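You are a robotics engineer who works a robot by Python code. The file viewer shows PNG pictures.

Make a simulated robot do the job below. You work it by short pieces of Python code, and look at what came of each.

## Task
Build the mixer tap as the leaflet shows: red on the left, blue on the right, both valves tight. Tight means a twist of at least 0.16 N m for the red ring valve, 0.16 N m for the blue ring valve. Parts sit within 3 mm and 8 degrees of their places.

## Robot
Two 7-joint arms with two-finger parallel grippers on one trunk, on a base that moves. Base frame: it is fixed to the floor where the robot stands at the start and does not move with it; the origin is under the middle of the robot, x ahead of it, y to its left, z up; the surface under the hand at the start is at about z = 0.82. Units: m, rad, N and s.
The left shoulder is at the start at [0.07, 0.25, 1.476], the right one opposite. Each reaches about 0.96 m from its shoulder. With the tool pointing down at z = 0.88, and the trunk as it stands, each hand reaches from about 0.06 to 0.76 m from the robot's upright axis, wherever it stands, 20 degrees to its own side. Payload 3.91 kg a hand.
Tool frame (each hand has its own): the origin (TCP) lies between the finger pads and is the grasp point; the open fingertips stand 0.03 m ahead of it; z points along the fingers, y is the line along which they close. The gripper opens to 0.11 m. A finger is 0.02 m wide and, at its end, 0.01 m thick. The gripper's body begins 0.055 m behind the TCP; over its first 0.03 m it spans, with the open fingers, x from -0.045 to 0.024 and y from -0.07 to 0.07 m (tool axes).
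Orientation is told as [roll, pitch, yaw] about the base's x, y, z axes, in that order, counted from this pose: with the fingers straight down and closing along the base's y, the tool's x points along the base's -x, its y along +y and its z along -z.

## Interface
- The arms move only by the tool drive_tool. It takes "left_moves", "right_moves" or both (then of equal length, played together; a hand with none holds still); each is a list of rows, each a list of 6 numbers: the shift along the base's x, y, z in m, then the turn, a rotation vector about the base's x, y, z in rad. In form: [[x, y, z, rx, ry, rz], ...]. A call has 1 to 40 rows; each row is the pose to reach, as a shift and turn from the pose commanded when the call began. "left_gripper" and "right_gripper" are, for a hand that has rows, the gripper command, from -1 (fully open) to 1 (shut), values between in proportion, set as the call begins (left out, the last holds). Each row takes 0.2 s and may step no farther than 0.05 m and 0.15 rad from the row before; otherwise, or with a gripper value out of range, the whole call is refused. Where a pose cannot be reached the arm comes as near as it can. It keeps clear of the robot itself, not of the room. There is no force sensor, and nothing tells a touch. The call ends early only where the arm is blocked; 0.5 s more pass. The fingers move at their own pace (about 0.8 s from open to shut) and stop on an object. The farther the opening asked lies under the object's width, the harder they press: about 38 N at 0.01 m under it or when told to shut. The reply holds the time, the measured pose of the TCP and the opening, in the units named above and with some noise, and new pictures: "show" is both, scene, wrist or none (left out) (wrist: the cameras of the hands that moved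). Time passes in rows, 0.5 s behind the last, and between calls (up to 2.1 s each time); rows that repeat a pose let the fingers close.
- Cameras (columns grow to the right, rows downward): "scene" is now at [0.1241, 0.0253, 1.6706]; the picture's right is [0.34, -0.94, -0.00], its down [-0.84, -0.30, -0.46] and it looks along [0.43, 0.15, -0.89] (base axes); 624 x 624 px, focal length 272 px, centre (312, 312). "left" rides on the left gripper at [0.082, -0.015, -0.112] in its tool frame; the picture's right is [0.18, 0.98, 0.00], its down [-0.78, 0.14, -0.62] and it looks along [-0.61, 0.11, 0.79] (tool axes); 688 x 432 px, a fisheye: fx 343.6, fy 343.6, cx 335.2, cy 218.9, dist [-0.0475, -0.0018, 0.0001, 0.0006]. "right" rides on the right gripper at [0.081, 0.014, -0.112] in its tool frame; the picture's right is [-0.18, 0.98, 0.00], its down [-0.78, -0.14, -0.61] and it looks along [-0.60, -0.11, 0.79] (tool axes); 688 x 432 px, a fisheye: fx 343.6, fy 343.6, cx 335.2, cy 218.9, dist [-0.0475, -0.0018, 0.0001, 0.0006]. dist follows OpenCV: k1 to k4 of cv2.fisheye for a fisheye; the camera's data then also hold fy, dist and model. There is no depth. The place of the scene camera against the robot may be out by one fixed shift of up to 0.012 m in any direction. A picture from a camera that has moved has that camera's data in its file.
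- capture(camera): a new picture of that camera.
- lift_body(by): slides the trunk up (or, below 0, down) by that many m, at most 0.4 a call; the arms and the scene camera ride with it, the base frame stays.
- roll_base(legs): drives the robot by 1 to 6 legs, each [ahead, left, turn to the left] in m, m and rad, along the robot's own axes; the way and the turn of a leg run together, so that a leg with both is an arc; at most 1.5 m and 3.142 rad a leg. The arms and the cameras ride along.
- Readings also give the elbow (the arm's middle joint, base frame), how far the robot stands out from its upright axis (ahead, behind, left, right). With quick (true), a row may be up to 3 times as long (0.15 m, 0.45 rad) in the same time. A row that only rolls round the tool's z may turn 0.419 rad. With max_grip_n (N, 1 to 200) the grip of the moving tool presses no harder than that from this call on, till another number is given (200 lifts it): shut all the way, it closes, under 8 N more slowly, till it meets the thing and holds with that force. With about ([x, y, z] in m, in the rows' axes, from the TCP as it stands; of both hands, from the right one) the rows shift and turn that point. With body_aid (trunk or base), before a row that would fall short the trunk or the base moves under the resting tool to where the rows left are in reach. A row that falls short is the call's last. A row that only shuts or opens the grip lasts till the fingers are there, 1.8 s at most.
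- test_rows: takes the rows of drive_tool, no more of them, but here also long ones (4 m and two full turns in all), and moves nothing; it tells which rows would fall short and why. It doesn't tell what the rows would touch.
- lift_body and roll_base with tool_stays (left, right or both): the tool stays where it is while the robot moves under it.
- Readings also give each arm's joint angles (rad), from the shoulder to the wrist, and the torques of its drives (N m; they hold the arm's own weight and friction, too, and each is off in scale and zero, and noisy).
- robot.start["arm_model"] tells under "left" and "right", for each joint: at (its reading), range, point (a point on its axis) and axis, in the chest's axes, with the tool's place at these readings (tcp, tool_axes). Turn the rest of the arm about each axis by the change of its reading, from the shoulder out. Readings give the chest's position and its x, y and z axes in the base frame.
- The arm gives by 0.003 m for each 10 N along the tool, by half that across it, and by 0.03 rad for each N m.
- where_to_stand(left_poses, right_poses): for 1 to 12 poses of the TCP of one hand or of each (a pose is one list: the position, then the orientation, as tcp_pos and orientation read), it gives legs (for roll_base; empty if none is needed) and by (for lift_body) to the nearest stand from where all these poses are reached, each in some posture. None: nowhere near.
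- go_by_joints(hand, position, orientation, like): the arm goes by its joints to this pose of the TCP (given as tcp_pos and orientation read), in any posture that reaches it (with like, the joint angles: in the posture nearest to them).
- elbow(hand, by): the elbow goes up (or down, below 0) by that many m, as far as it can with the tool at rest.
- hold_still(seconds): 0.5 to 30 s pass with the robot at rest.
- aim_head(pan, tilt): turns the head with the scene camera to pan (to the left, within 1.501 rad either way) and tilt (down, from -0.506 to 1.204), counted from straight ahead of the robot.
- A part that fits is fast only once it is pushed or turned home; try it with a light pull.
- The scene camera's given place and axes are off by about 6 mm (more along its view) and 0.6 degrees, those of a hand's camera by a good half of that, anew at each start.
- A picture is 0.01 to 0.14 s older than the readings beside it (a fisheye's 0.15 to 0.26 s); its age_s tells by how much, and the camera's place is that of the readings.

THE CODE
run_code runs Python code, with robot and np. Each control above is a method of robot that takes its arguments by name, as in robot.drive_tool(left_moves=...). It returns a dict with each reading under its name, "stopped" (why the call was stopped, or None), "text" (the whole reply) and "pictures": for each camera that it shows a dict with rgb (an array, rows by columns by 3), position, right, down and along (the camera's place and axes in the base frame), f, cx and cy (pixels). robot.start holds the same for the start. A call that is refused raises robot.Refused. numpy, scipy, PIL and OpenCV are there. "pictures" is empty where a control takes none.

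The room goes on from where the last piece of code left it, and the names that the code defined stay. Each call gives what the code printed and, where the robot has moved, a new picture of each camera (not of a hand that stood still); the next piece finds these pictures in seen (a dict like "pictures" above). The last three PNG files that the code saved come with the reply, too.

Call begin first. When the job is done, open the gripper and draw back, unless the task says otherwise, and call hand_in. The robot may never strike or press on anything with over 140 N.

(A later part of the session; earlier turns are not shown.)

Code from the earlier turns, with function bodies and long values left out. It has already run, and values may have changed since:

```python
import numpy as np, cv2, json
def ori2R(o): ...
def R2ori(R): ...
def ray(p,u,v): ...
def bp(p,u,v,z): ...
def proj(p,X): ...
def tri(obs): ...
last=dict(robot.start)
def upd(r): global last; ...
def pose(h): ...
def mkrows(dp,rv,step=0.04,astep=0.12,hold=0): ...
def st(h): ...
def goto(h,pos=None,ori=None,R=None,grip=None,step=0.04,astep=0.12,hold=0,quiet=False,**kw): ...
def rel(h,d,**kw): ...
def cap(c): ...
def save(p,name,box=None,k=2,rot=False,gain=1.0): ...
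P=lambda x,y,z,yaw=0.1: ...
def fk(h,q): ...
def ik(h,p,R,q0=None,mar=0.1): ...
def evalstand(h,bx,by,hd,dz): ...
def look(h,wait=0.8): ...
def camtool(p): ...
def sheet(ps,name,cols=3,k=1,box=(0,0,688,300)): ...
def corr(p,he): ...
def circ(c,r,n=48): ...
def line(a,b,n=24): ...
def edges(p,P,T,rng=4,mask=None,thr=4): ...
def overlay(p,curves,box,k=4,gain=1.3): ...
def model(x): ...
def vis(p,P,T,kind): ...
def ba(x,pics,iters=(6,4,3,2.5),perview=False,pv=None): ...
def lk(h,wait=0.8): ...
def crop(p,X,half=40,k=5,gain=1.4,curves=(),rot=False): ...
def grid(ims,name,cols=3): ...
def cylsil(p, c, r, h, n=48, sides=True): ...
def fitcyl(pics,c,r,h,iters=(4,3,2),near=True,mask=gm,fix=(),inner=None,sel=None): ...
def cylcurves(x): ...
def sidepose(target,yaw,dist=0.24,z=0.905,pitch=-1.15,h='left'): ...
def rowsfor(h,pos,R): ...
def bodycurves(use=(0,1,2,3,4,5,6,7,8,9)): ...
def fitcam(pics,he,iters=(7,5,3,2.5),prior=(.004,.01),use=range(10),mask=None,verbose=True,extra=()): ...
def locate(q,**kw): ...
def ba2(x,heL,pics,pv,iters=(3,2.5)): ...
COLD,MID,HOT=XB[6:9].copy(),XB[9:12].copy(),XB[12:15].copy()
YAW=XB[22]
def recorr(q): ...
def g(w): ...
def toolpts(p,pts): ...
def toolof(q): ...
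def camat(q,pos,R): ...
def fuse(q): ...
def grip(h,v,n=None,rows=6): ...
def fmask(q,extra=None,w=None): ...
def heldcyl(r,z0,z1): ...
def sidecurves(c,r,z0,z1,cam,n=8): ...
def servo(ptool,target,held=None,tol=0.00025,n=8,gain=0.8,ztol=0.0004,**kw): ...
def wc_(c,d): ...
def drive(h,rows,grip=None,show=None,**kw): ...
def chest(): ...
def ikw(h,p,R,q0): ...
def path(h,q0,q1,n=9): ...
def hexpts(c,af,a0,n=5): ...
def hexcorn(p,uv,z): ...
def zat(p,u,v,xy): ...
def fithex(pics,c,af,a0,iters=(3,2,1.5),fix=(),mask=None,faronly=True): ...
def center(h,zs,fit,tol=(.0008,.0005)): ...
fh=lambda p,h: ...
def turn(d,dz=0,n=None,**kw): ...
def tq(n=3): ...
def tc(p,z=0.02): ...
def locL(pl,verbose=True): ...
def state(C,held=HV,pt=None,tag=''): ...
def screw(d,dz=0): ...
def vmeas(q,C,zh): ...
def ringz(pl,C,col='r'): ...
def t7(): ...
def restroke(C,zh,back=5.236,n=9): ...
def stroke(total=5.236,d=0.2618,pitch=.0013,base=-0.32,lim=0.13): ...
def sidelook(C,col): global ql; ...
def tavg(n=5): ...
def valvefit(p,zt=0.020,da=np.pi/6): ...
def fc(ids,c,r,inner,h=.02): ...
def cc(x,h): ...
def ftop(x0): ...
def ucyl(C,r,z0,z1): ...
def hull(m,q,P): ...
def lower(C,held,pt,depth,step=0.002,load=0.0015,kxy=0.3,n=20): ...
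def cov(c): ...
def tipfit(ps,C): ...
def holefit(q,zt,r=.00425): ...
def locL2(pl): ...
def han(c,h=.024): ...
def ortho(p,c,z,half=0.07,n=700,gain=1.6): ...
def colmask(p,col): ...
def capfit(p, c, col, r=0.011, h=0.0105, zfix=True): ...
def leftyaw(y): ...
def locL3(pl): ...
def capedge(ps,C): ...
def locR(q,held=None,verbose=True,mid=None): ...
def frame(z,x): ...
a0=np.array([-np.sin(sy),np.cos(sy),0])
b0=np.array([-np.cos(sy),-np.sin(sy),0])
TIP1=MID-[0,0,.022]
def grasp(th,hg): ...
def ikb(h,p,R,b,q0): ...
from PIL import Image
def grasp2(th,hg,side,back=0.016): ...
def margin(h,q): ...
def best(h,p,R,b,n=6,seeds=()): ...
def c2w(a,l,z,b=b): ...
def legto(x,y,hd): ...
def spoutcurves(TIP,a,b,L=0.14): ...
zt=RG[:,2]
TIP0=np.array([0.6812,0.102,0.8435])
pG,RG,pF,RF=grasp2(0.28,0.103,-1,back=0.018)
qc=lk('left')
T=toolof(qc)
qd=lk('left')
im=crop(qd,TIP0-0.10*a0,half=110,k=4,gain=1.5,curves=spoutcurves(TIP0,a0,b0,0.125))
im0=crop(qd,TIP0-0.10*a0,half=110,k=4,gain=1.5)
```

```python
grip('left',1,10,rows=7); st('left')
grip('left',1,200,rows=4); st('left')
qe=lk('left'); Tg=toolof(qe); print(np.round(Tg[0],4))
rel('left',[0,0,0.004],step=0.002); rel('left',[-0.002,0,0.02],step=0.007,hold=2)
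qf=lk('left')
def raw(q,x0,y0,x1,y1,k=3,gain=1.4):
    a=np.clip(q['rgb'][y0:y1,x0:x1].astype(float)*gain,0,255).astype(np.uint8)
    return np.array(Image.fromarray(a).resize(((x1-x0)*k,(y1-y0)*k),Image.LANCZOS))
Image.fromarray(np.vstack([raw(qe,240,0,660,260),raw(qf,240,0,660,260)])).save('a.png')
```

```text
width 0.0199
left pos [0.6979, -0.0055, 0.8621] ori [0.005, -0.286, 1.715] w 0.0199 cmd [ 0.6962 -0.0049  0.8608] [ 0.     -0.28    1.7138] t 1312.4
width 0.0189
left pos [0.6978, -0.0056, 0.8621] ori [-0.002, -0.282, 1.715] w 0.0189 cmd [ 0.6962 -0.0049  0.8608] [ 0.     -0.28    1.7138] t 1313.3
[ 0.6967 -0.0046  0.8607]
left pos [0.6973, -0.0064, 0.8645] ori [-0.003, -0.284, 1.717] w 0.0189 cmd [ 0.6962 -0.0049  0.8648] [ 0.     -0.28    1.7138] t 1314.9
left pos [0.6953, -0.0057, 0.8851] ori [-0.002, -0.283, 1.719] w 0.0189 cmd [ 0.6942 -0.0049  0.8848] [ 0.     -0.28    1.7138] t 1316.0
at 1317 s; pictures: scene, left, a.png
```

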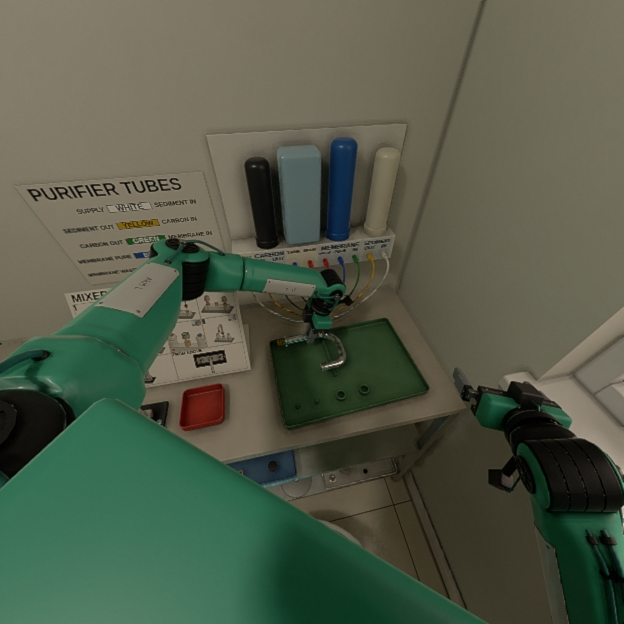

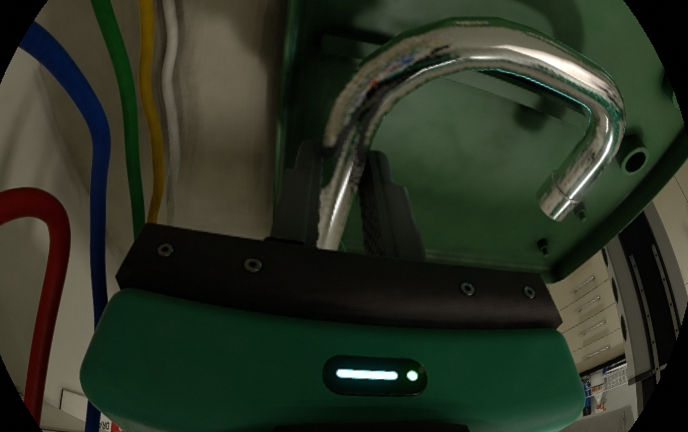

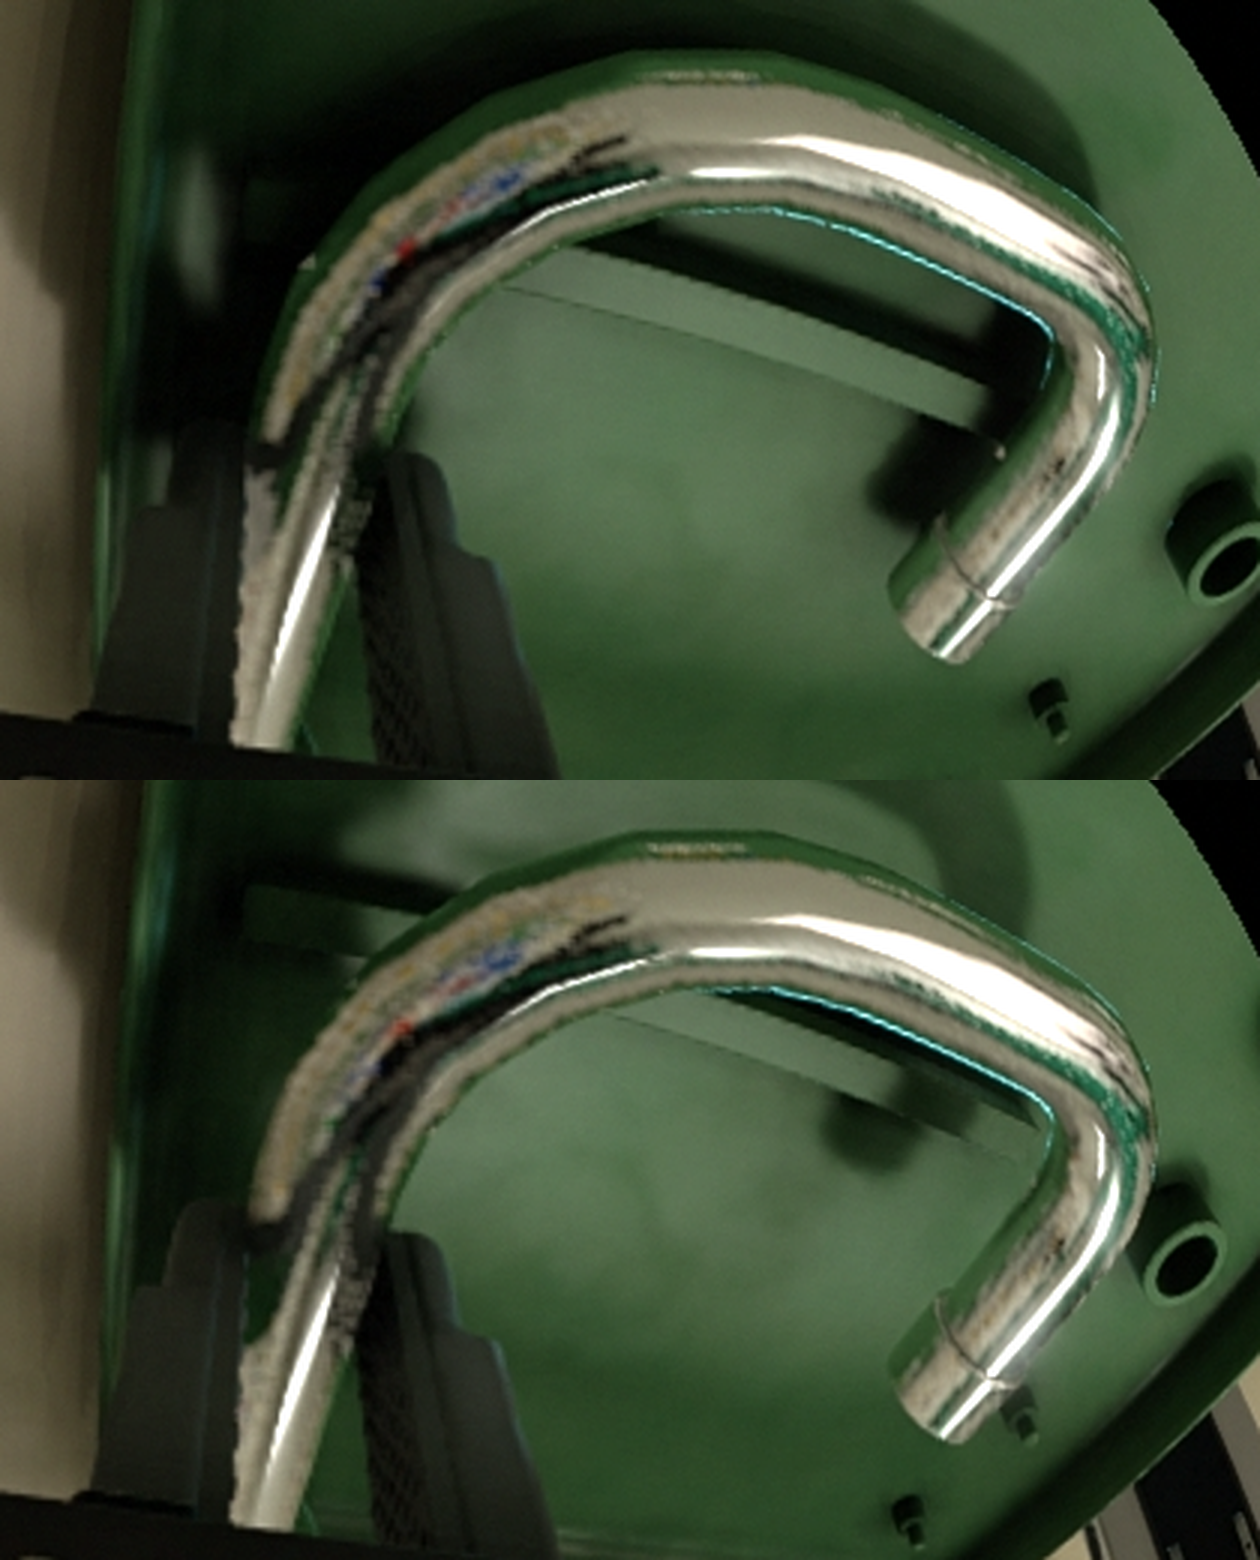

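```python
pg,Rg=Tg
TIPt=Rg.T@(TIP0-pg); at=Rg.T@a0; bt=Rg.T@b0
print(TIPt,at,bt)
goto('left',[0.675,-0.005,0.96],R=RG,step=0.02)
goto('left',[0.57,0.06,1.10],R=RG,step=0.03)
print(last['left_joint angles'],last['left_elbow'],last['stands out'])
def finalpose(dz=0.0):
    A=np.column_stack([at,bt,np.cross(at,bt)])
    a1=np.array([0,0,-1.]); b1=-np.array([np.cos(YAW),np.sin(YAW),0])
    R=np.column_stack([a1,b1,np.cross(a1,b1)])@A.T
    return TIP1+[0,0,dz]-R@TIPt,R
pF,RF=finalpose(); print(pF,R2ori(RF))
print(sidepose(MID,0.09,0.28,0.925,-1.15,'right'))
for b in [(-0.012,0.323,0.301,1.31),(-0.05,0.35,0.3,1.31),(-0.08,0.40,0.2,1.31),(-0.06,0.45,0.3,1.31),(-0.08,0.45,0.15,1.35)]:
    print(b,'L',ikb('left',pF,RF,b,np.array([0.68,0.68,-1.02,1.6,-0.91,1.03,-1.5])))
    for yw in (0.09,0.35,0.95):
        sp=sidepose(MID,yw,0.28,0.925,-1.15,'right')
        Rr=sp[1] if np.ndim(sp[1])==2 else ori2R(sp[1])
        print('    R',yw,ikb('right',sp[0],Rr,b,np.array([0.3,0.5,-0.8,2.1,0,-1.0,0.6])))
```

```text
[-0.0987  0.      0.0464] [-0.9606 -0.0013  0.2778] [-0.0016  1.     -0.0004]
left pos [0.677, -0.0057, 0.9621] ori [-0.002, -0.283, 1.719] w 0.0189 cmd [ 0.675 -0.005  0.96 ] [ 0.     -0.28    1.7138] t 1318.5
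left pos [0.5717, 0.0594, 1.0998] ori [0.0, -0.283, 1.719] w 0.0189 cmd [0.57 0.06 1.1 ] [ 0.     -0.28    1.7138] t 1320.5
[1.557, 0.92, -1.714, 2.005, -1.585, 1.714, 0.222] [0.5813, 0.3784, 1.333] [0.594, 0.29, 0.631, 0.434]
[0.4627 0.5469 0.9808] [0.0049 1.2892 1.6698]
(array([0.3213, 0.5029, 0.9532]), array([[-0.4068, -0.0899,  0.9091],
       [-0.0367,  0.996 ,  0.082 ],
       [-0.9128,  0.    , -0.4085]]))
(-0.012, 0.323, 0.301, 1.31) L (array([ 0.69,  0.69, -1.03,  1.6 , -0.92,  1.03, -1.48]), np.float64(0.0), array([0.11, 0.87, 1.07]))
    R 0.09 (array([ 0.04, -0.02, -1.23,  1.92, -1.1 , -1.62,  1.17]), np.float64(0.0), array([0.14, 0.14, 0.91]))
    R 0.35 (array([-0.05,  0.15, -1.14,  2.11, -0.96, -1.34,  1.02]), np.float64(0.0), array([0.13, 0.06, 0.91]))
    R 0.95 (array([ 0.02,  0.6 , -0.89,  2.27, -0.17, -0.75,  0.61]), np.float64(0.0), array([ 0.21, -0.09,  0.97]))
(-0.05, 0.35, 0.3, 1.31) L (array([ 0.75,  0.59, -1.05,  1.5 , -0.95,  1.03, -1.47]), np.float64(0.0), array([0.11, 0.88, 1.07]))
    R 0.09 (array([ 0.04,  0.04, -1.14,  1.97, -1.05, -1.56,  1.14]), np.float64(0.0), array([0.11, 0.14, 0.91]))
    R 0.35 (array([-0.04,  0.22, -1.04,  2.15, -0.88, -1.27,  0.99]), np.float64(0.0), array([0.1 , 0.06, 0.92]))
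    R 0.95 (array([ 0.06,  0.69, -0.84,  2.24, -0.06, -0.68,  0.61]), np.float64(0.0), array([ 0.19, -0.09,  0.99]))
(-0.08, 0.4, 0.2, 1.31) L (array([ 0.74,  0.6 , -1.05,  1.52, -0.97,  0.93, -1.42]), np.float64(0.0), array([0.12, 0.91, 1.07]))
    R 0.09 (array([ 0.03,  0.1 , -1.09,  2.03, -0.97, -1.44,  1.08]), np.float64(0.0), array([0.06, 0.15, 0.91]))
    R 0.35 (array([-0.04,  0.27, -0.96,  2.18, -0.74, -1.15,  0.91]), np.float64(0.0), array([0.05, 0.08, 0.92]))
    R 0.95 (array([ 0.2 ,  0.78, -0.89,  2.18,  0.13, -0.56,  0.55]), np.float64(0.0), array([ 0.16, -0.08,  1.02]))
(-0.06, 0.45, 0.3, 1.31) L (array([ 0.77,  0.44, -1.14,  1.51, -1.05,  0.88, -1.35]), np.float64(0.0), array([0.14, 0.93, 1.05]))
    R 0.09 (array([-0.1 ,  0.25, -1.02,  2.19, -1.02, -1.46,  1.12]), np.float64(0.0), array([0.07, 0.14, 0.92]))
    R 0.35 (array([-0.21,  0.43, -0.87,  2.32, -0.81, -1.14,  1.  ]), np.float64(0.0), array([0.06, 0.06, 0.95]))
    R 0.95 (array([-0.12,  0.96, -0.66,  2.29, -0.02, -0.45,  0.71]), np.float64(0.0), array([ 0.16, -0.08,  1.07]))
(-0.08, 0.45, 0.15, 1.35) L (array([ 0.68,  0.56, -1.07,  1.5 , -1.  ,  0.84, -1.46]), np.float64(0.0), array([0.14, 0.93, 1.09]))
    R 0.09 (array([-0.04,  0.21, -1.05,  2.03, -0.96, -1.31,  1.15]), np.float64(0.0), array([0.03, 0.15, 0.96]))
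    R 0.35 (array([-0.12,  0.37, -0.9 ,  2.15, -0.74, -0.99,  0.96]), np.float64(0.0), array([0.01, 0.08, 0.97]))
    R 0.95 (array([ 0.19,  0.85, -0.94,  2.09,  0.13, -0.37,  0.56]), np.float64(0.0), array([ 0.13, -0.07,  1.08]))
at 1320 s; pictures: scene, left
```

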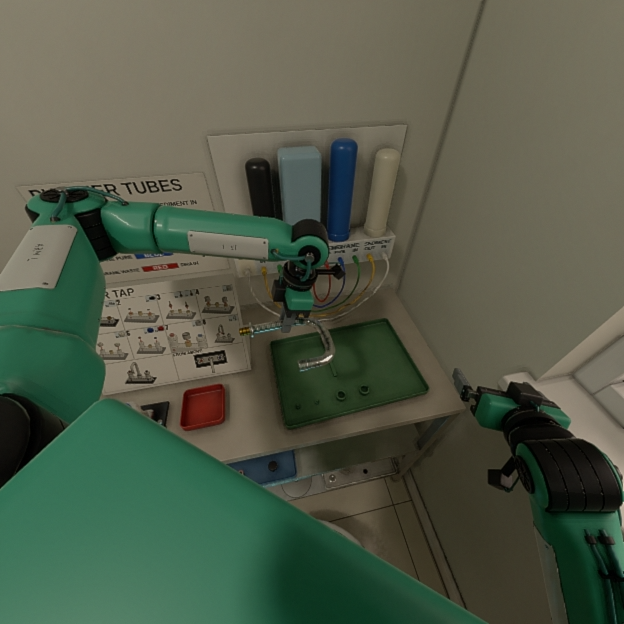

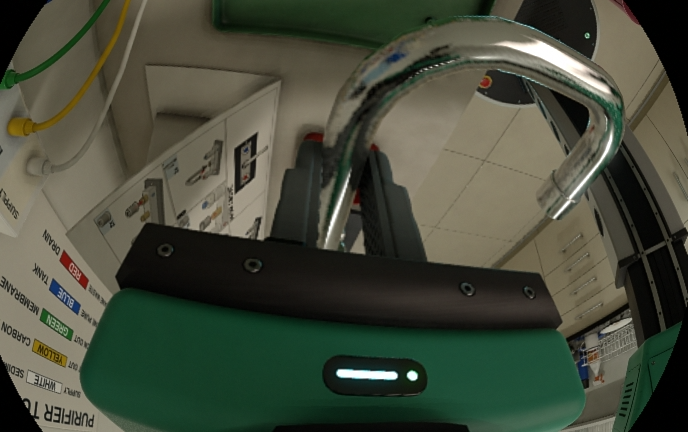

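```python
bh=last['robot x, y, heading'][2]
r=robot.roll_base(legs=[[0,0,0.25-bh]]); upd(r); print(r['stopped'],r['robot x, y, heading'])
l1,l2=legto(-0.05,0.38,0.25); print(l1,l2)
r=robot.roll_base(legs=[l1]); upd(r); print(r['stopped'],r['robot x, y, heading'])
r=robot.aim_head(pan=0.0,tilt=0.85); upd(r); print(r['text'])
cmd={h:pose(h) for h in('left','right')}
```

```text
None [0.0066, 0.0738, 0.255]
[0.022467801587873183, 0.31057559126854767, 0.0] [0.0, 0.0, -0.0050000000000000044]
None [-0.0454, 0.3829, 0.259]
clock: 1326.6
left_tcp_pos: [0.3511, 0.7797, 1.0986]
left_orientation: [-0.002, -0.285, 2.529]
left_gripper_width: 0.0189
left_joint angles: [1.557, 0.918, -1.712, 2.002, -1.585, 1.714, 0.222]
left_joint torques: [22.89, 0.13, 8.44, 1.25, 0.14, 0.49, 0.12]
left_elbow: [0.1283, 1.0042, 1.3347]
right_tcp_pos: [0.4754, 0.3704, 1.1003]
right_orientation: [0.0, -1.046, 0.461]
right_gripper_width: 0.1098
right_joint angles: [0.07, 0.298, -0.426, 2.419, -0.038, -1.349, 0.379]
right_joint torques: [5.29, 4.98, 1.4, 6.91, 0.12, 0.91, -0.34]
right_elbow: [0.1579, 0.0668, 0.9608]
trunk travel left (down, up): [-0.777, 0.163]
robot x, y, heading: [-0.0453, 0.3828, 0.259]
stands out: [0.595, 0.29, 0.631, 0.434]
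chest position: [-0.0418, 0.3843, 1.3421]
chest axes: [[0.9665, 0.2565, -0.003], [-0.2566, 0.9665, -0.0007], [0.0027, 0.0015, 1.0]]
head pan, tilt: [0.0, 0.85]
at 1327 s; pictures: scene, right, left
```

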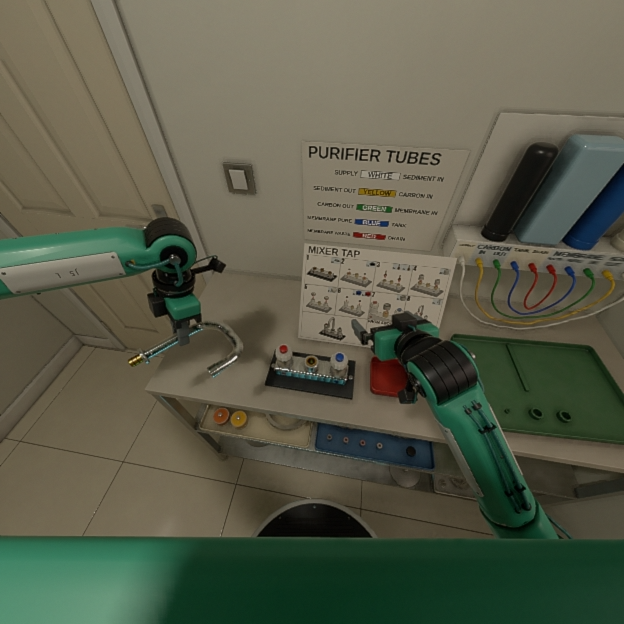

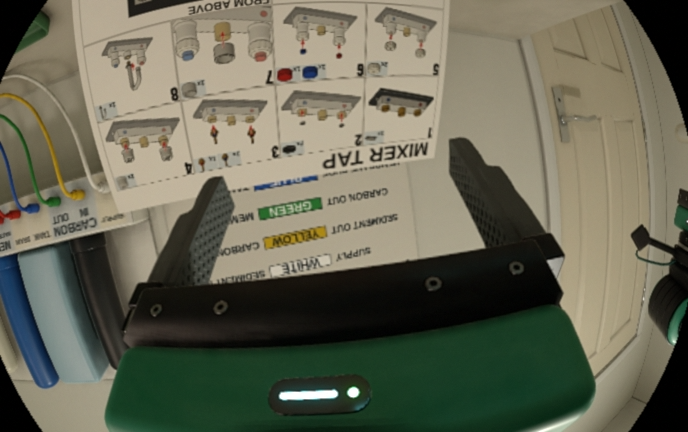

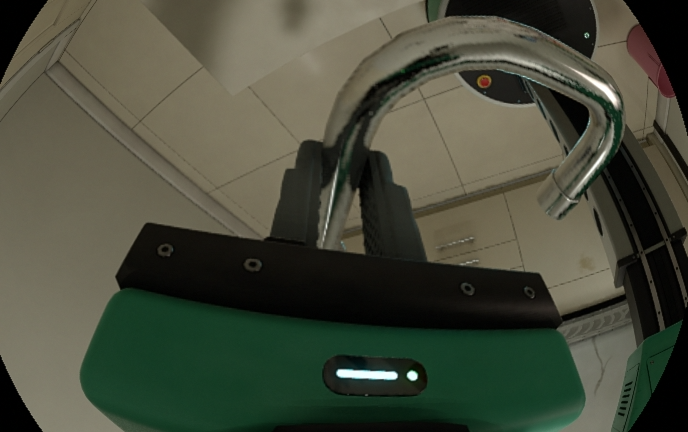

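```python
pU=np.array([0.44,0.68,1.13])
rows=rowsfor('left',pU,RF)
t=robot.test_rows(left_moves=rows); print(t['text'][:600])
goto('left',pU,R=RF,step=0.03,astep=0.09)
print(last['left_joint angles'],last['left_elbow'])
```

```text
every row is in reach
left pos [0.4408, 0.6793, 1.1301] ori [0.014, 1.29, 1.679] w 0.0189 cmd [0.44 0.68 1.13] [0.0049 1.2892 1.6698] t 1331.5
[0.977, 0.955, -1.171, 1.716, -0.639, 1.04, -1.459] [0.0771, 1.0059, 1.212]
at 1332 s; pictures: scene, left
```

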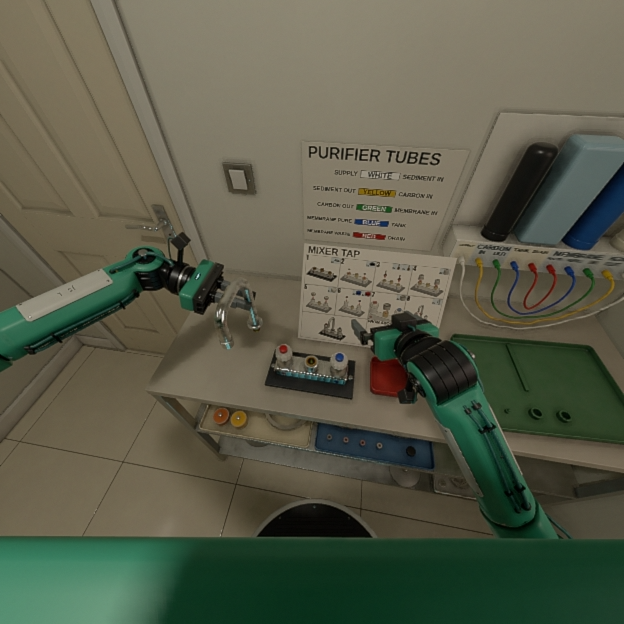

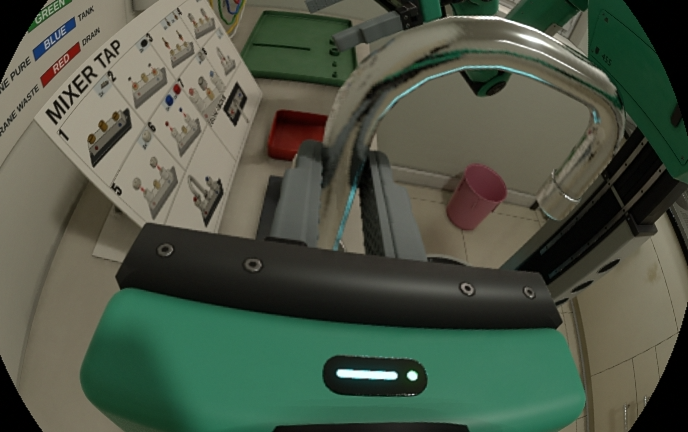

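```python
def obs(yw,dist=0.28,z=0.925,pitch=-1.15,**kw):
    p,R=sidepose(MID,yw,dist,z,pitch,'right'); return p,R
p,R=obs(0.95); print(p,R2ori(R))
goto('right',p+[0,0,0.10],R=R,step=0.03,astep=0.1)
print(last['right_joint angles'],last['right_elbow'])
goto('right',p,R=R,step=0.025)
print(last['right_joint angles'],last['right_elbow'])
q1=lk('right')
def tapcurves():
    cs=[]
    t=np.linspace(0,2*np.pi,80)[:,None]; U=np.cos(t)*np.array([1,0,0])+np.sin(t)*np.array([0,1,0])
    cs.append(MID+0.01085*U); cs.append(MID+0.016*U)
    for C in (COLD,HOT): cs.append(np.array([C[0],C[1],0.943])+0.011*U)
    return cs
grid([crop(q1,MID+[0,0,0.02],half=120,k=4,gain=1.3,rot=True),crop(q1,MID+[0,0,0.02],half=120,k=4,gain=1.3,curves=tapcurves(),rot=True)],'a.png',cols=2)
```

```text
[0.3914 0.404  0.9532] [-0.   -1.15  0.95]
right pos [0.3907, 0.4038, 1.0545] ori [0.008, -1.151, 0.937] w 0.1098 cmd [0.3914 0.404  1.0532] [-0.   -1.15  0.95] t 1332.9
[-0.096, 0.56, -0.532, 2.429, 0.271, -0.853, 0.195] [0.1222, -0.0441, 0.9961]
right pos [0.3914, 0.4024, 0.9528] ori [0.008, -1.153, 0.939] w 0.1098 cmd [0.3914 0.404  0.9532] [ 0.   -1.15  0.95] t 1334.2
[-0.195, 0.557, -0.571, 2.204, 0.216, -0.555, 0.138] [0.0904, -0.0491, 0.9969]
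at 1335 s; pictures: scene, right, a.png
```

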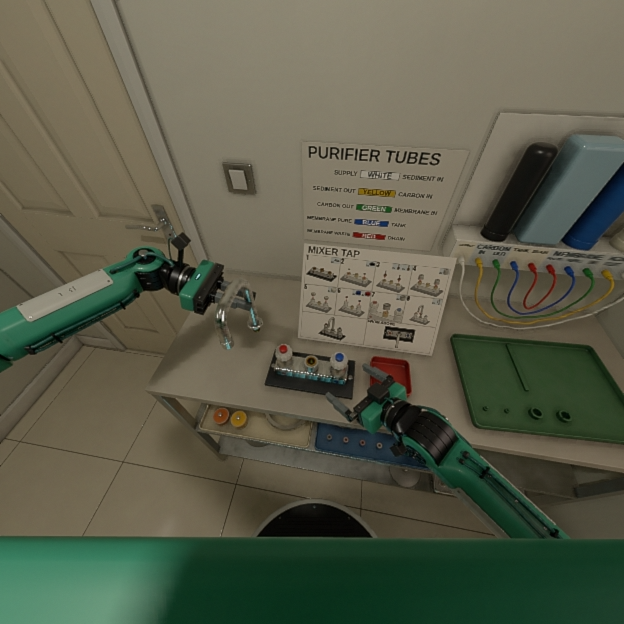

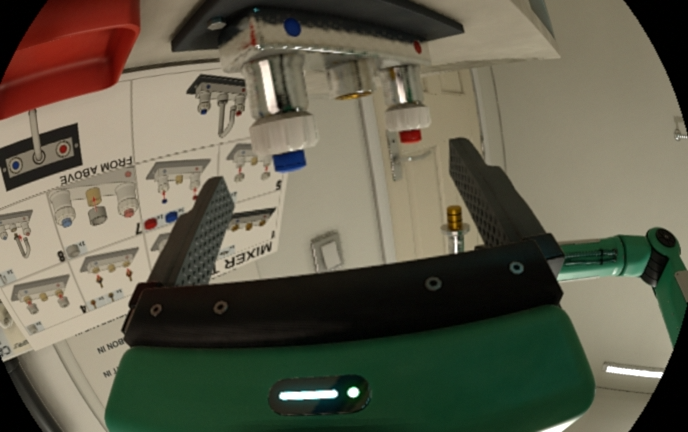

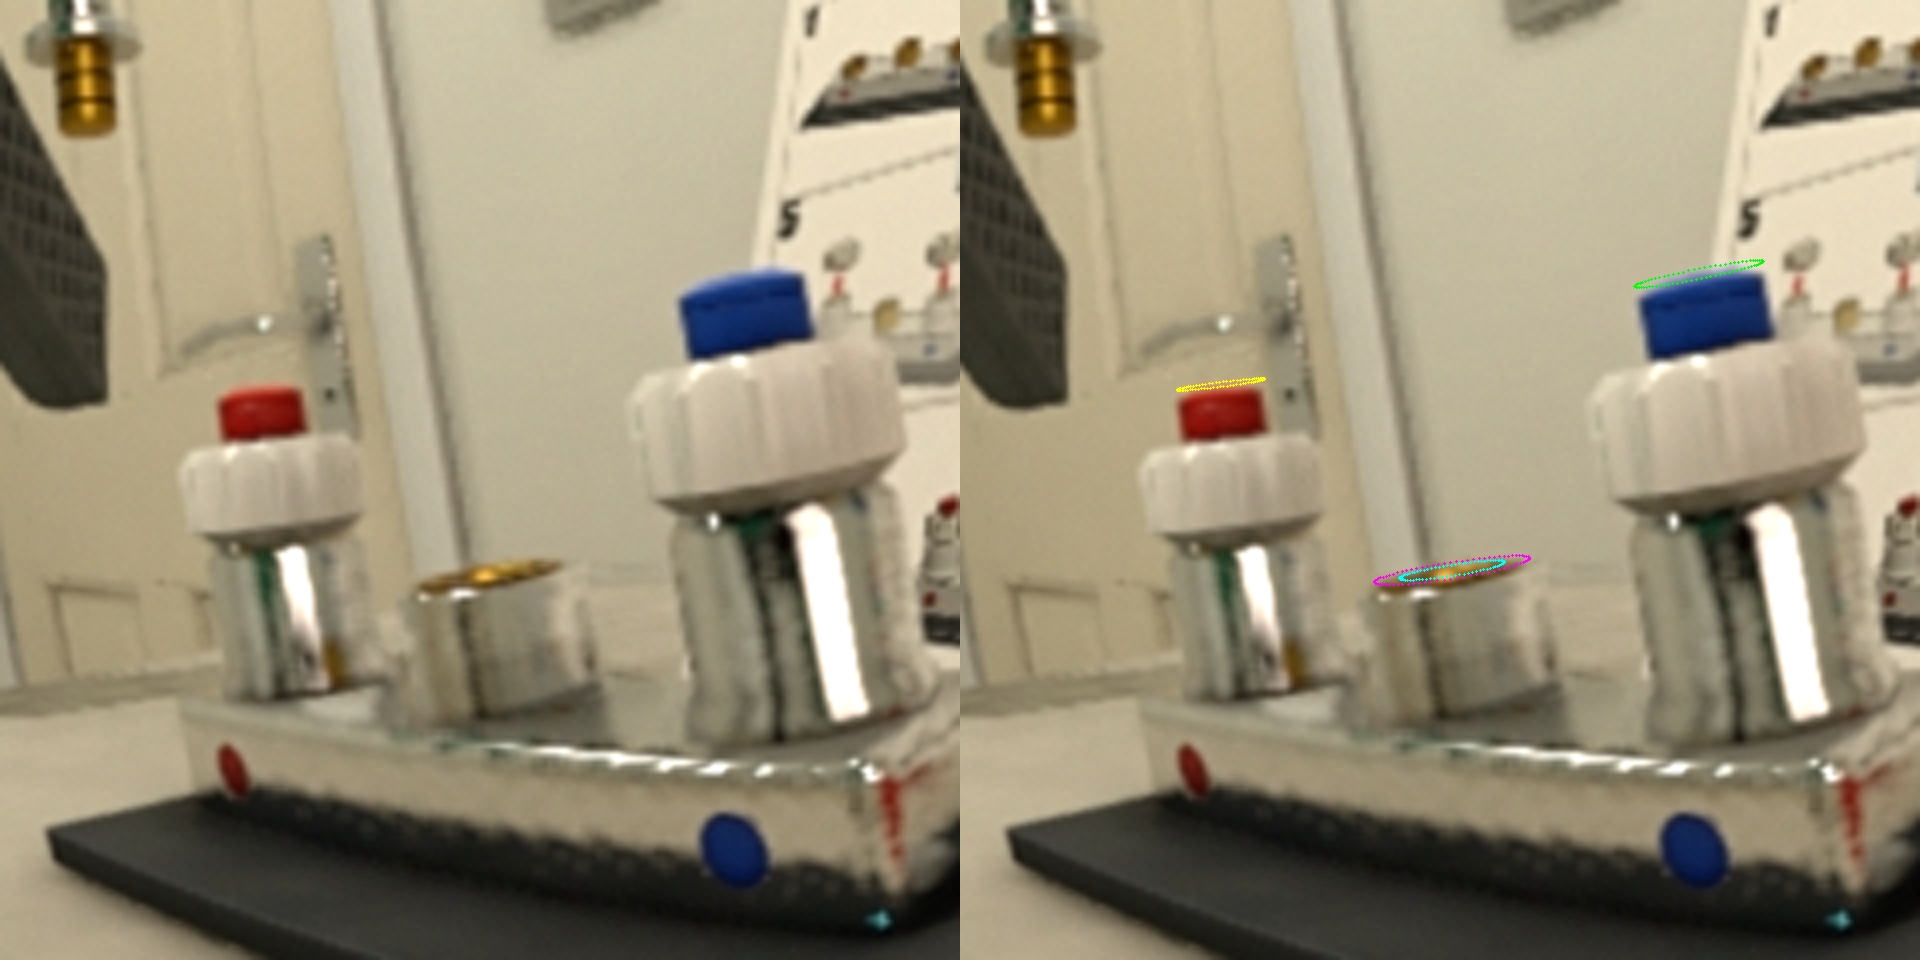

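```python
p,R=obs(0.95,0.26,0.965,-1.0); goto('right',p,R=R,step=0.02)
goto('left',[pF[0],pF[1],1.11],R=RF,step=0.025)
goto('left',pF+[0,0,0.05],R=RF,step=0.02,hold=2)
print(last['left_joint angles'],last['left_elbow'])
q1=lk('right'); ql1=lk('left')
def spc(T,rs=0.009,L=0.022):
    p,R=T; tip=p+R@TIPt; a=R@at; b=R@bt; n=np.cross(a,b)
    t=np.linspace(0,2*np.pi,50)[:,None]; U=np.cos(t)*b+np.sin(t)*n
    return [tip+rs*U,tip-a*L+0.017*U,tip-a*0.08+0.010*U]
grid([crop(q1,MID+[0,0,0.035],half=90,k=5,gain=1.2,rot=True),crop(q1,MID+[0,0,0.035],half=90,k=5,gain=1.2,curves=tapcurves()+spc(toolof(ql1)),rot=True)],'a.png',cols=2)
```

```text
right pos [0.4058, 0.4205, 0.9731] ori [0.004, -1.003, 0.952] w 0.1098 cmd [0.4046 0.4224 0.9726] [ 0.   -1.    0.95] t 1336.4
left pos [0.4613, 0.5469, 1.1087] ori [0.012, 1.288, 1.678] w 0.0189 cmd [0.4627 0.5469 1.11  ] [0.0049 1.2892 1.6698] t 1338.1
left pos [0.4616, 0.5475, 1.0319] ori [0.014, 1.29, 1.68] w 0.0189 cmd [0.4627 0.5469 1.0308] [0.0049 1.2892 1.6698] t 1340.0
[0.895, 0.686, -1.288, 1.642, -0.791, 0.812, -1.478] [0.1439, 0.9384, 1.1443]
at 1342 s; pictures: scene, right, left, a.png
```

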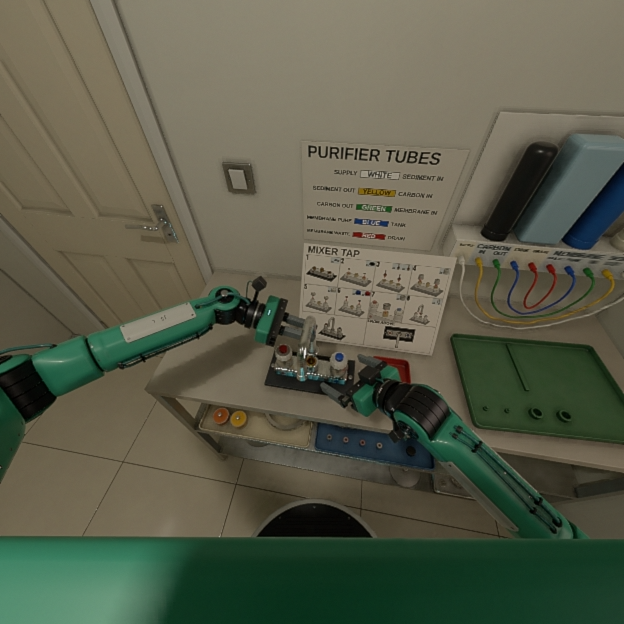

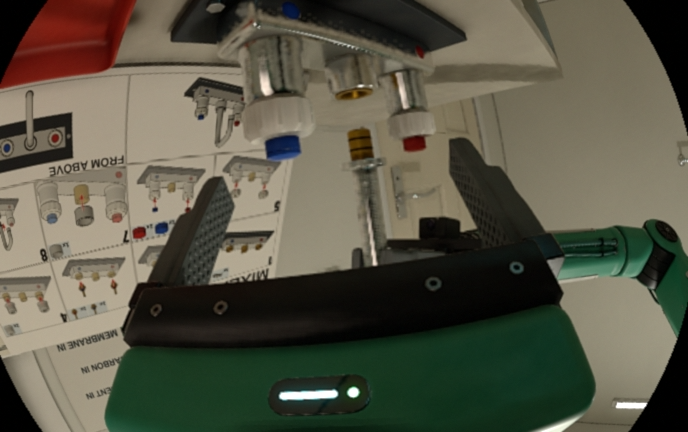

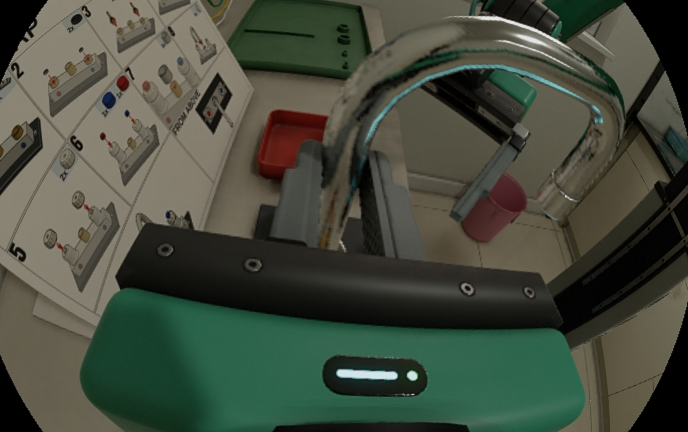

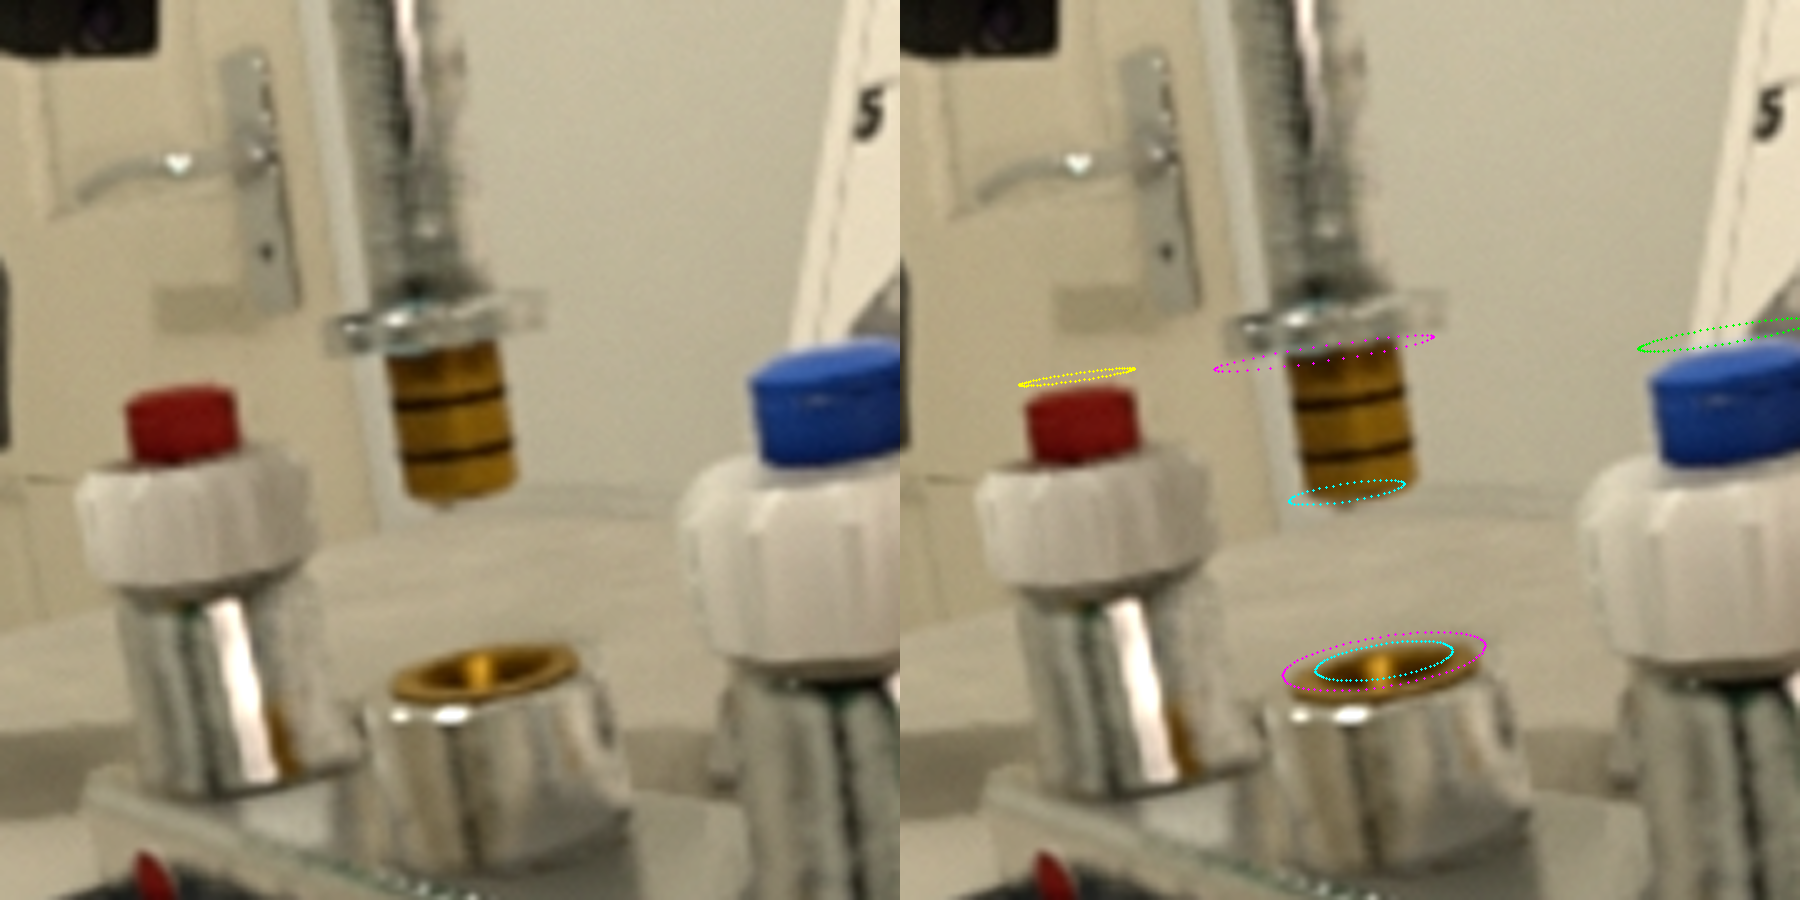

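```python
import cv2
def projN(q,X):
    X=np.asarray(X,float); d=X-np.array(q['position'])
    x=d@np.array(q['right']); y=d@np.array(q['down']); z=d@np.array(q['along'])
    r=np.hypot(x,y); th=np.arctan2(r,z); k=q['dist']
    td=th*(1+k[0]*th**2+k[1]*th**4+k[2]*th**6+k[3]*th**8); s=td/np.maximum(r,1e-12)
    return np.stack([q['f']*x*s+q['cx'],q.get('fy',q['f'])*y*s+q['cy']],-1)
print(projN(q1,MID),proj(q1,MID))
OFF=np.array(proj(q1,MID)).ravel()[:2]-projN(q1,MID)
def side(q,C=MID,sw=0.035,z0=0.875,z1=1.0,res=0.000125,gain=1.2):
    v=np.array(C)-np.array(q['position']); v[2]=0; v/=np.linalg.norm(v); u=np.array([v[1],-v[0],0])
    s=np.arange(-sw,sw,res); z=np.arange(z1,z0,-res)
    X=np.array([C[0],C[1],0])+s[None,:,None]*u+z[:,None,None]*np.array([0,0,1.])
    uv=(projN(q,X)+OFF).astype(np.float32)
    im=cv2.remap(q['rgb'],uv[...,0],uv[...,1],cv2.INTER_CUBIC)
    return dict(im=im,s=s,z=z,u=u,v=v,gain=gain)
def draw(S,ds=0.01,dz=0.01):
    im=np.clip(S['im'].astype(float)*S['gain'],0,255).astype(np.uint8).copy(); s,z=S['s'],S['z']
    for k in np.arange(np.ceil(s[0]/ds),np.floor(s[-1]/ds)+1):
        i=int(np.argmin(abs(s-k*ds))); im[::6,i]=(0,255,255) if k==0 else (0,0,255)
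    for k in np.arange(np.ceil(z[-1]/dz),np.floor(z[0]/dz)+1):
        j=int(np.argmin(abs(z-k*dz))); im[j,::8]=(0,0,255); cv2.putText(im,'%.2f'%(k*dz),(2,j-2),0,0.45,(255,0,255),1)
    return im
def brass(S):
    f=S['im'].astype(float); return (f[...,0]-f[...,2])/(f[...,0]+f[...,2]+10)
def span(S,za,zb,smax=0.02,mode='mean'):
    B=brass(S); m=(S['z']>za)&(S['z']<zb); pr=B[m].mean(0) if mode=='mean' else np.sort(B[m],0)[-8:].mean(0); s=S['s']
    pr=np.where(abs(s)<smax,pr,0); lo=np.median(pr[(abs(s)<smax)&(abs(s)>smax-0.003)]); hi=np.percentile(pr[abs(s)<0.008],60)
    k=np.where(pr>(lo+hi)/2)[0]; return s[k[0]],s[k[-1]]
S1_=side(q1)
p,R=obs(-0.1,0.29,0.955,-1.05); print(p)
pa,Ra=obs(0.95,0.31,0.955,-1.05); goto('right',pa,R=Ra,step=0.02)
pa,Ra=obs(0.45,0.31,0.955,-1.05); goto('right',pa,R=Ra,step=0.03)
pa,Ra=obs(-0.05,0.31,0.955,-1.05); goto('right',pa,R=Ra,step=0.03)
print(last['right_joint angles'],last['right_elbow'])
q2=lk('right'); S2_=side(q2)
grid([draw(S1_),draw(S2_)],'a.png',cols=2)
```

```text
[353.7264  96.4083] [353.7264  96.4083]
[0.311  0.5311 0.9695]
right pos [0.3755, 0.379, 0.9696] ori [0.006, -1.051, 0.944] w 0.1098 cmd [0.3752 0.3813 0.9695] [ 0.   -1.05  0.95] t 1342.6
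right pos [0.3147, 0.4414, 0.9686] ori [0.001, -1.051, 0.456] w 0.1098 cmd [0.3149 0.4422 0.9695] [ 0.   -1.05  0.45] t 1344.6
right pos [0.291, 0.5232, 0.9693] ori [-0.007, -1.051, -0.038] w 0.1098 cmd [0.2911 0.5245 0.9695] [ 0.   -1.05 -0.05] t 1347.1
[-0.258, -0.138, -1.005, 1.953, -1.26, -1.426, 1.079] [-0.0208, 0.2043, 0.9554]
at 1348 s; pictures: scene, right, a.png
```

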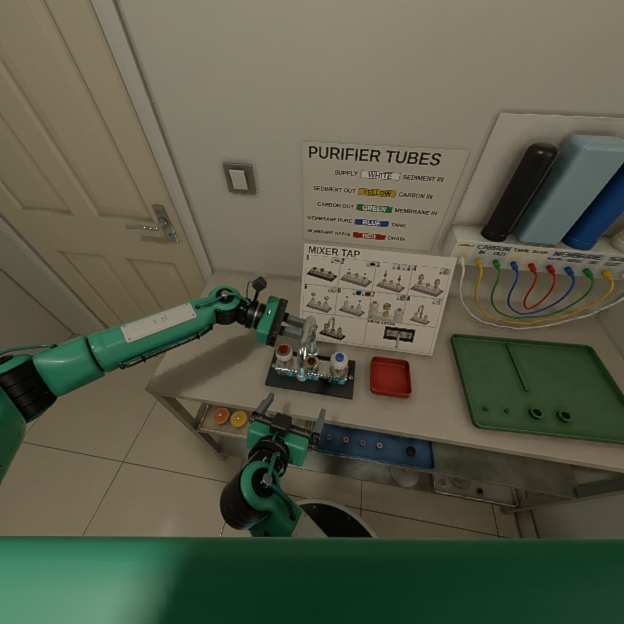

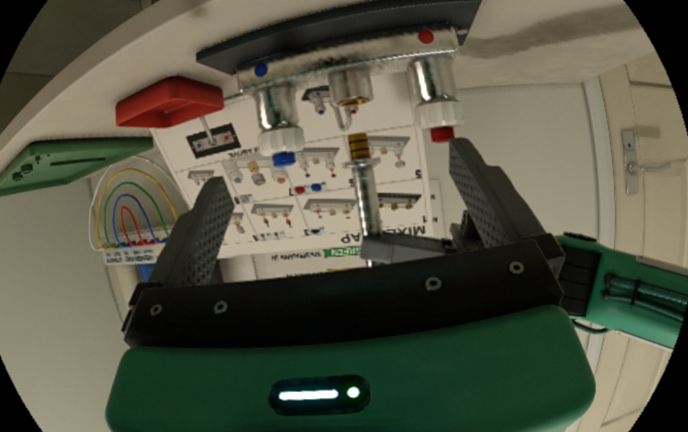

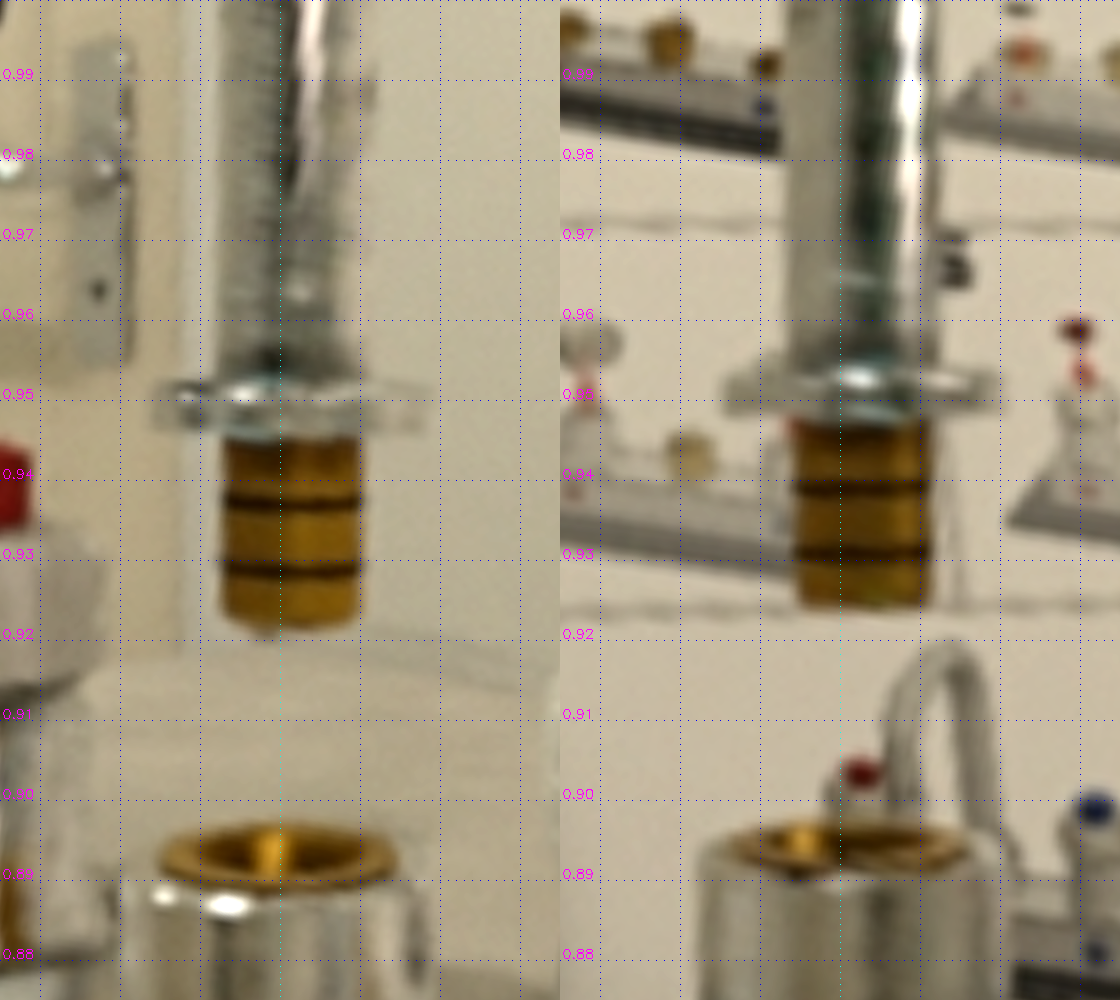

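```python
def meas(q,zs,verbose=True):
    S=side(q,z0=0.875,z1=0.96)
    B=brass(S); 
    # ring: rows near 0.8935
    best=None
    for zc in np.arange(0.891,0.897,0.0005):
        a,b_=span(S,zc-0.0007,zc+0.0007,0.022)
        if best is None or b_-a>best[1]-best[0]: best=(a,b_,zc)
    a,b_=span(S,zs[0],zs[1],0.02)
    if verbose: print('ring c %.2f r %.2f z %.4f | spigot c %.2f r %.2f | off %.2f'%((best[0]+best[1])*500,(best[1]-best[0])*500,best[2],(a+b_)*500,(b_-a)*500,(a+b_-best[0]-best[1])*500),'u',np.round(S['u'],2))
    return S,(a+b_-best[0]-best[1])/2
meas(q1,(0.925,0.943)); meas(q2,(0.926,0.945))
rel('left',[-0.00065,0.0018,-0.025],step=0.008,hold=2)
q2=lk('right'); S2_,o2=meas(q2,(0.902,0.92))
grid([draw(side(q2,sw=0.12,z0=0.86,z1=1.04,res=0.00025)),],'b.png',cols=1)
grid([draw(S2_)],'a.png',cols=1)
```

```text
ring c -0.25 r 13.63 z 0.8910 | spigot c 1.44 r 7.94 | off 1.69 u [ 0.82 -0.57  0.  ]
ring c 1.19 r 13.69 z 0.8930 | spigot c 2.88 r 7.75 | off 1.69 u [-0.04 -1.    0.  ]
left pos [0.4624, 0.5484, 1.0052] ori [0.011, 1.29, 1.679] w 0.0189 cmd [0.4621 0.5487 1.0058] [0.0049 1.2892 1.6698] t 1349.9
ring c 1.25 r 12.50 z 0.8925 | spigot c 2.56 r 7.69 | off 1.31 u [-0.04 -1.    0.  ]
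at 1351 s; pictures: scene, left, b.png, a.png
```

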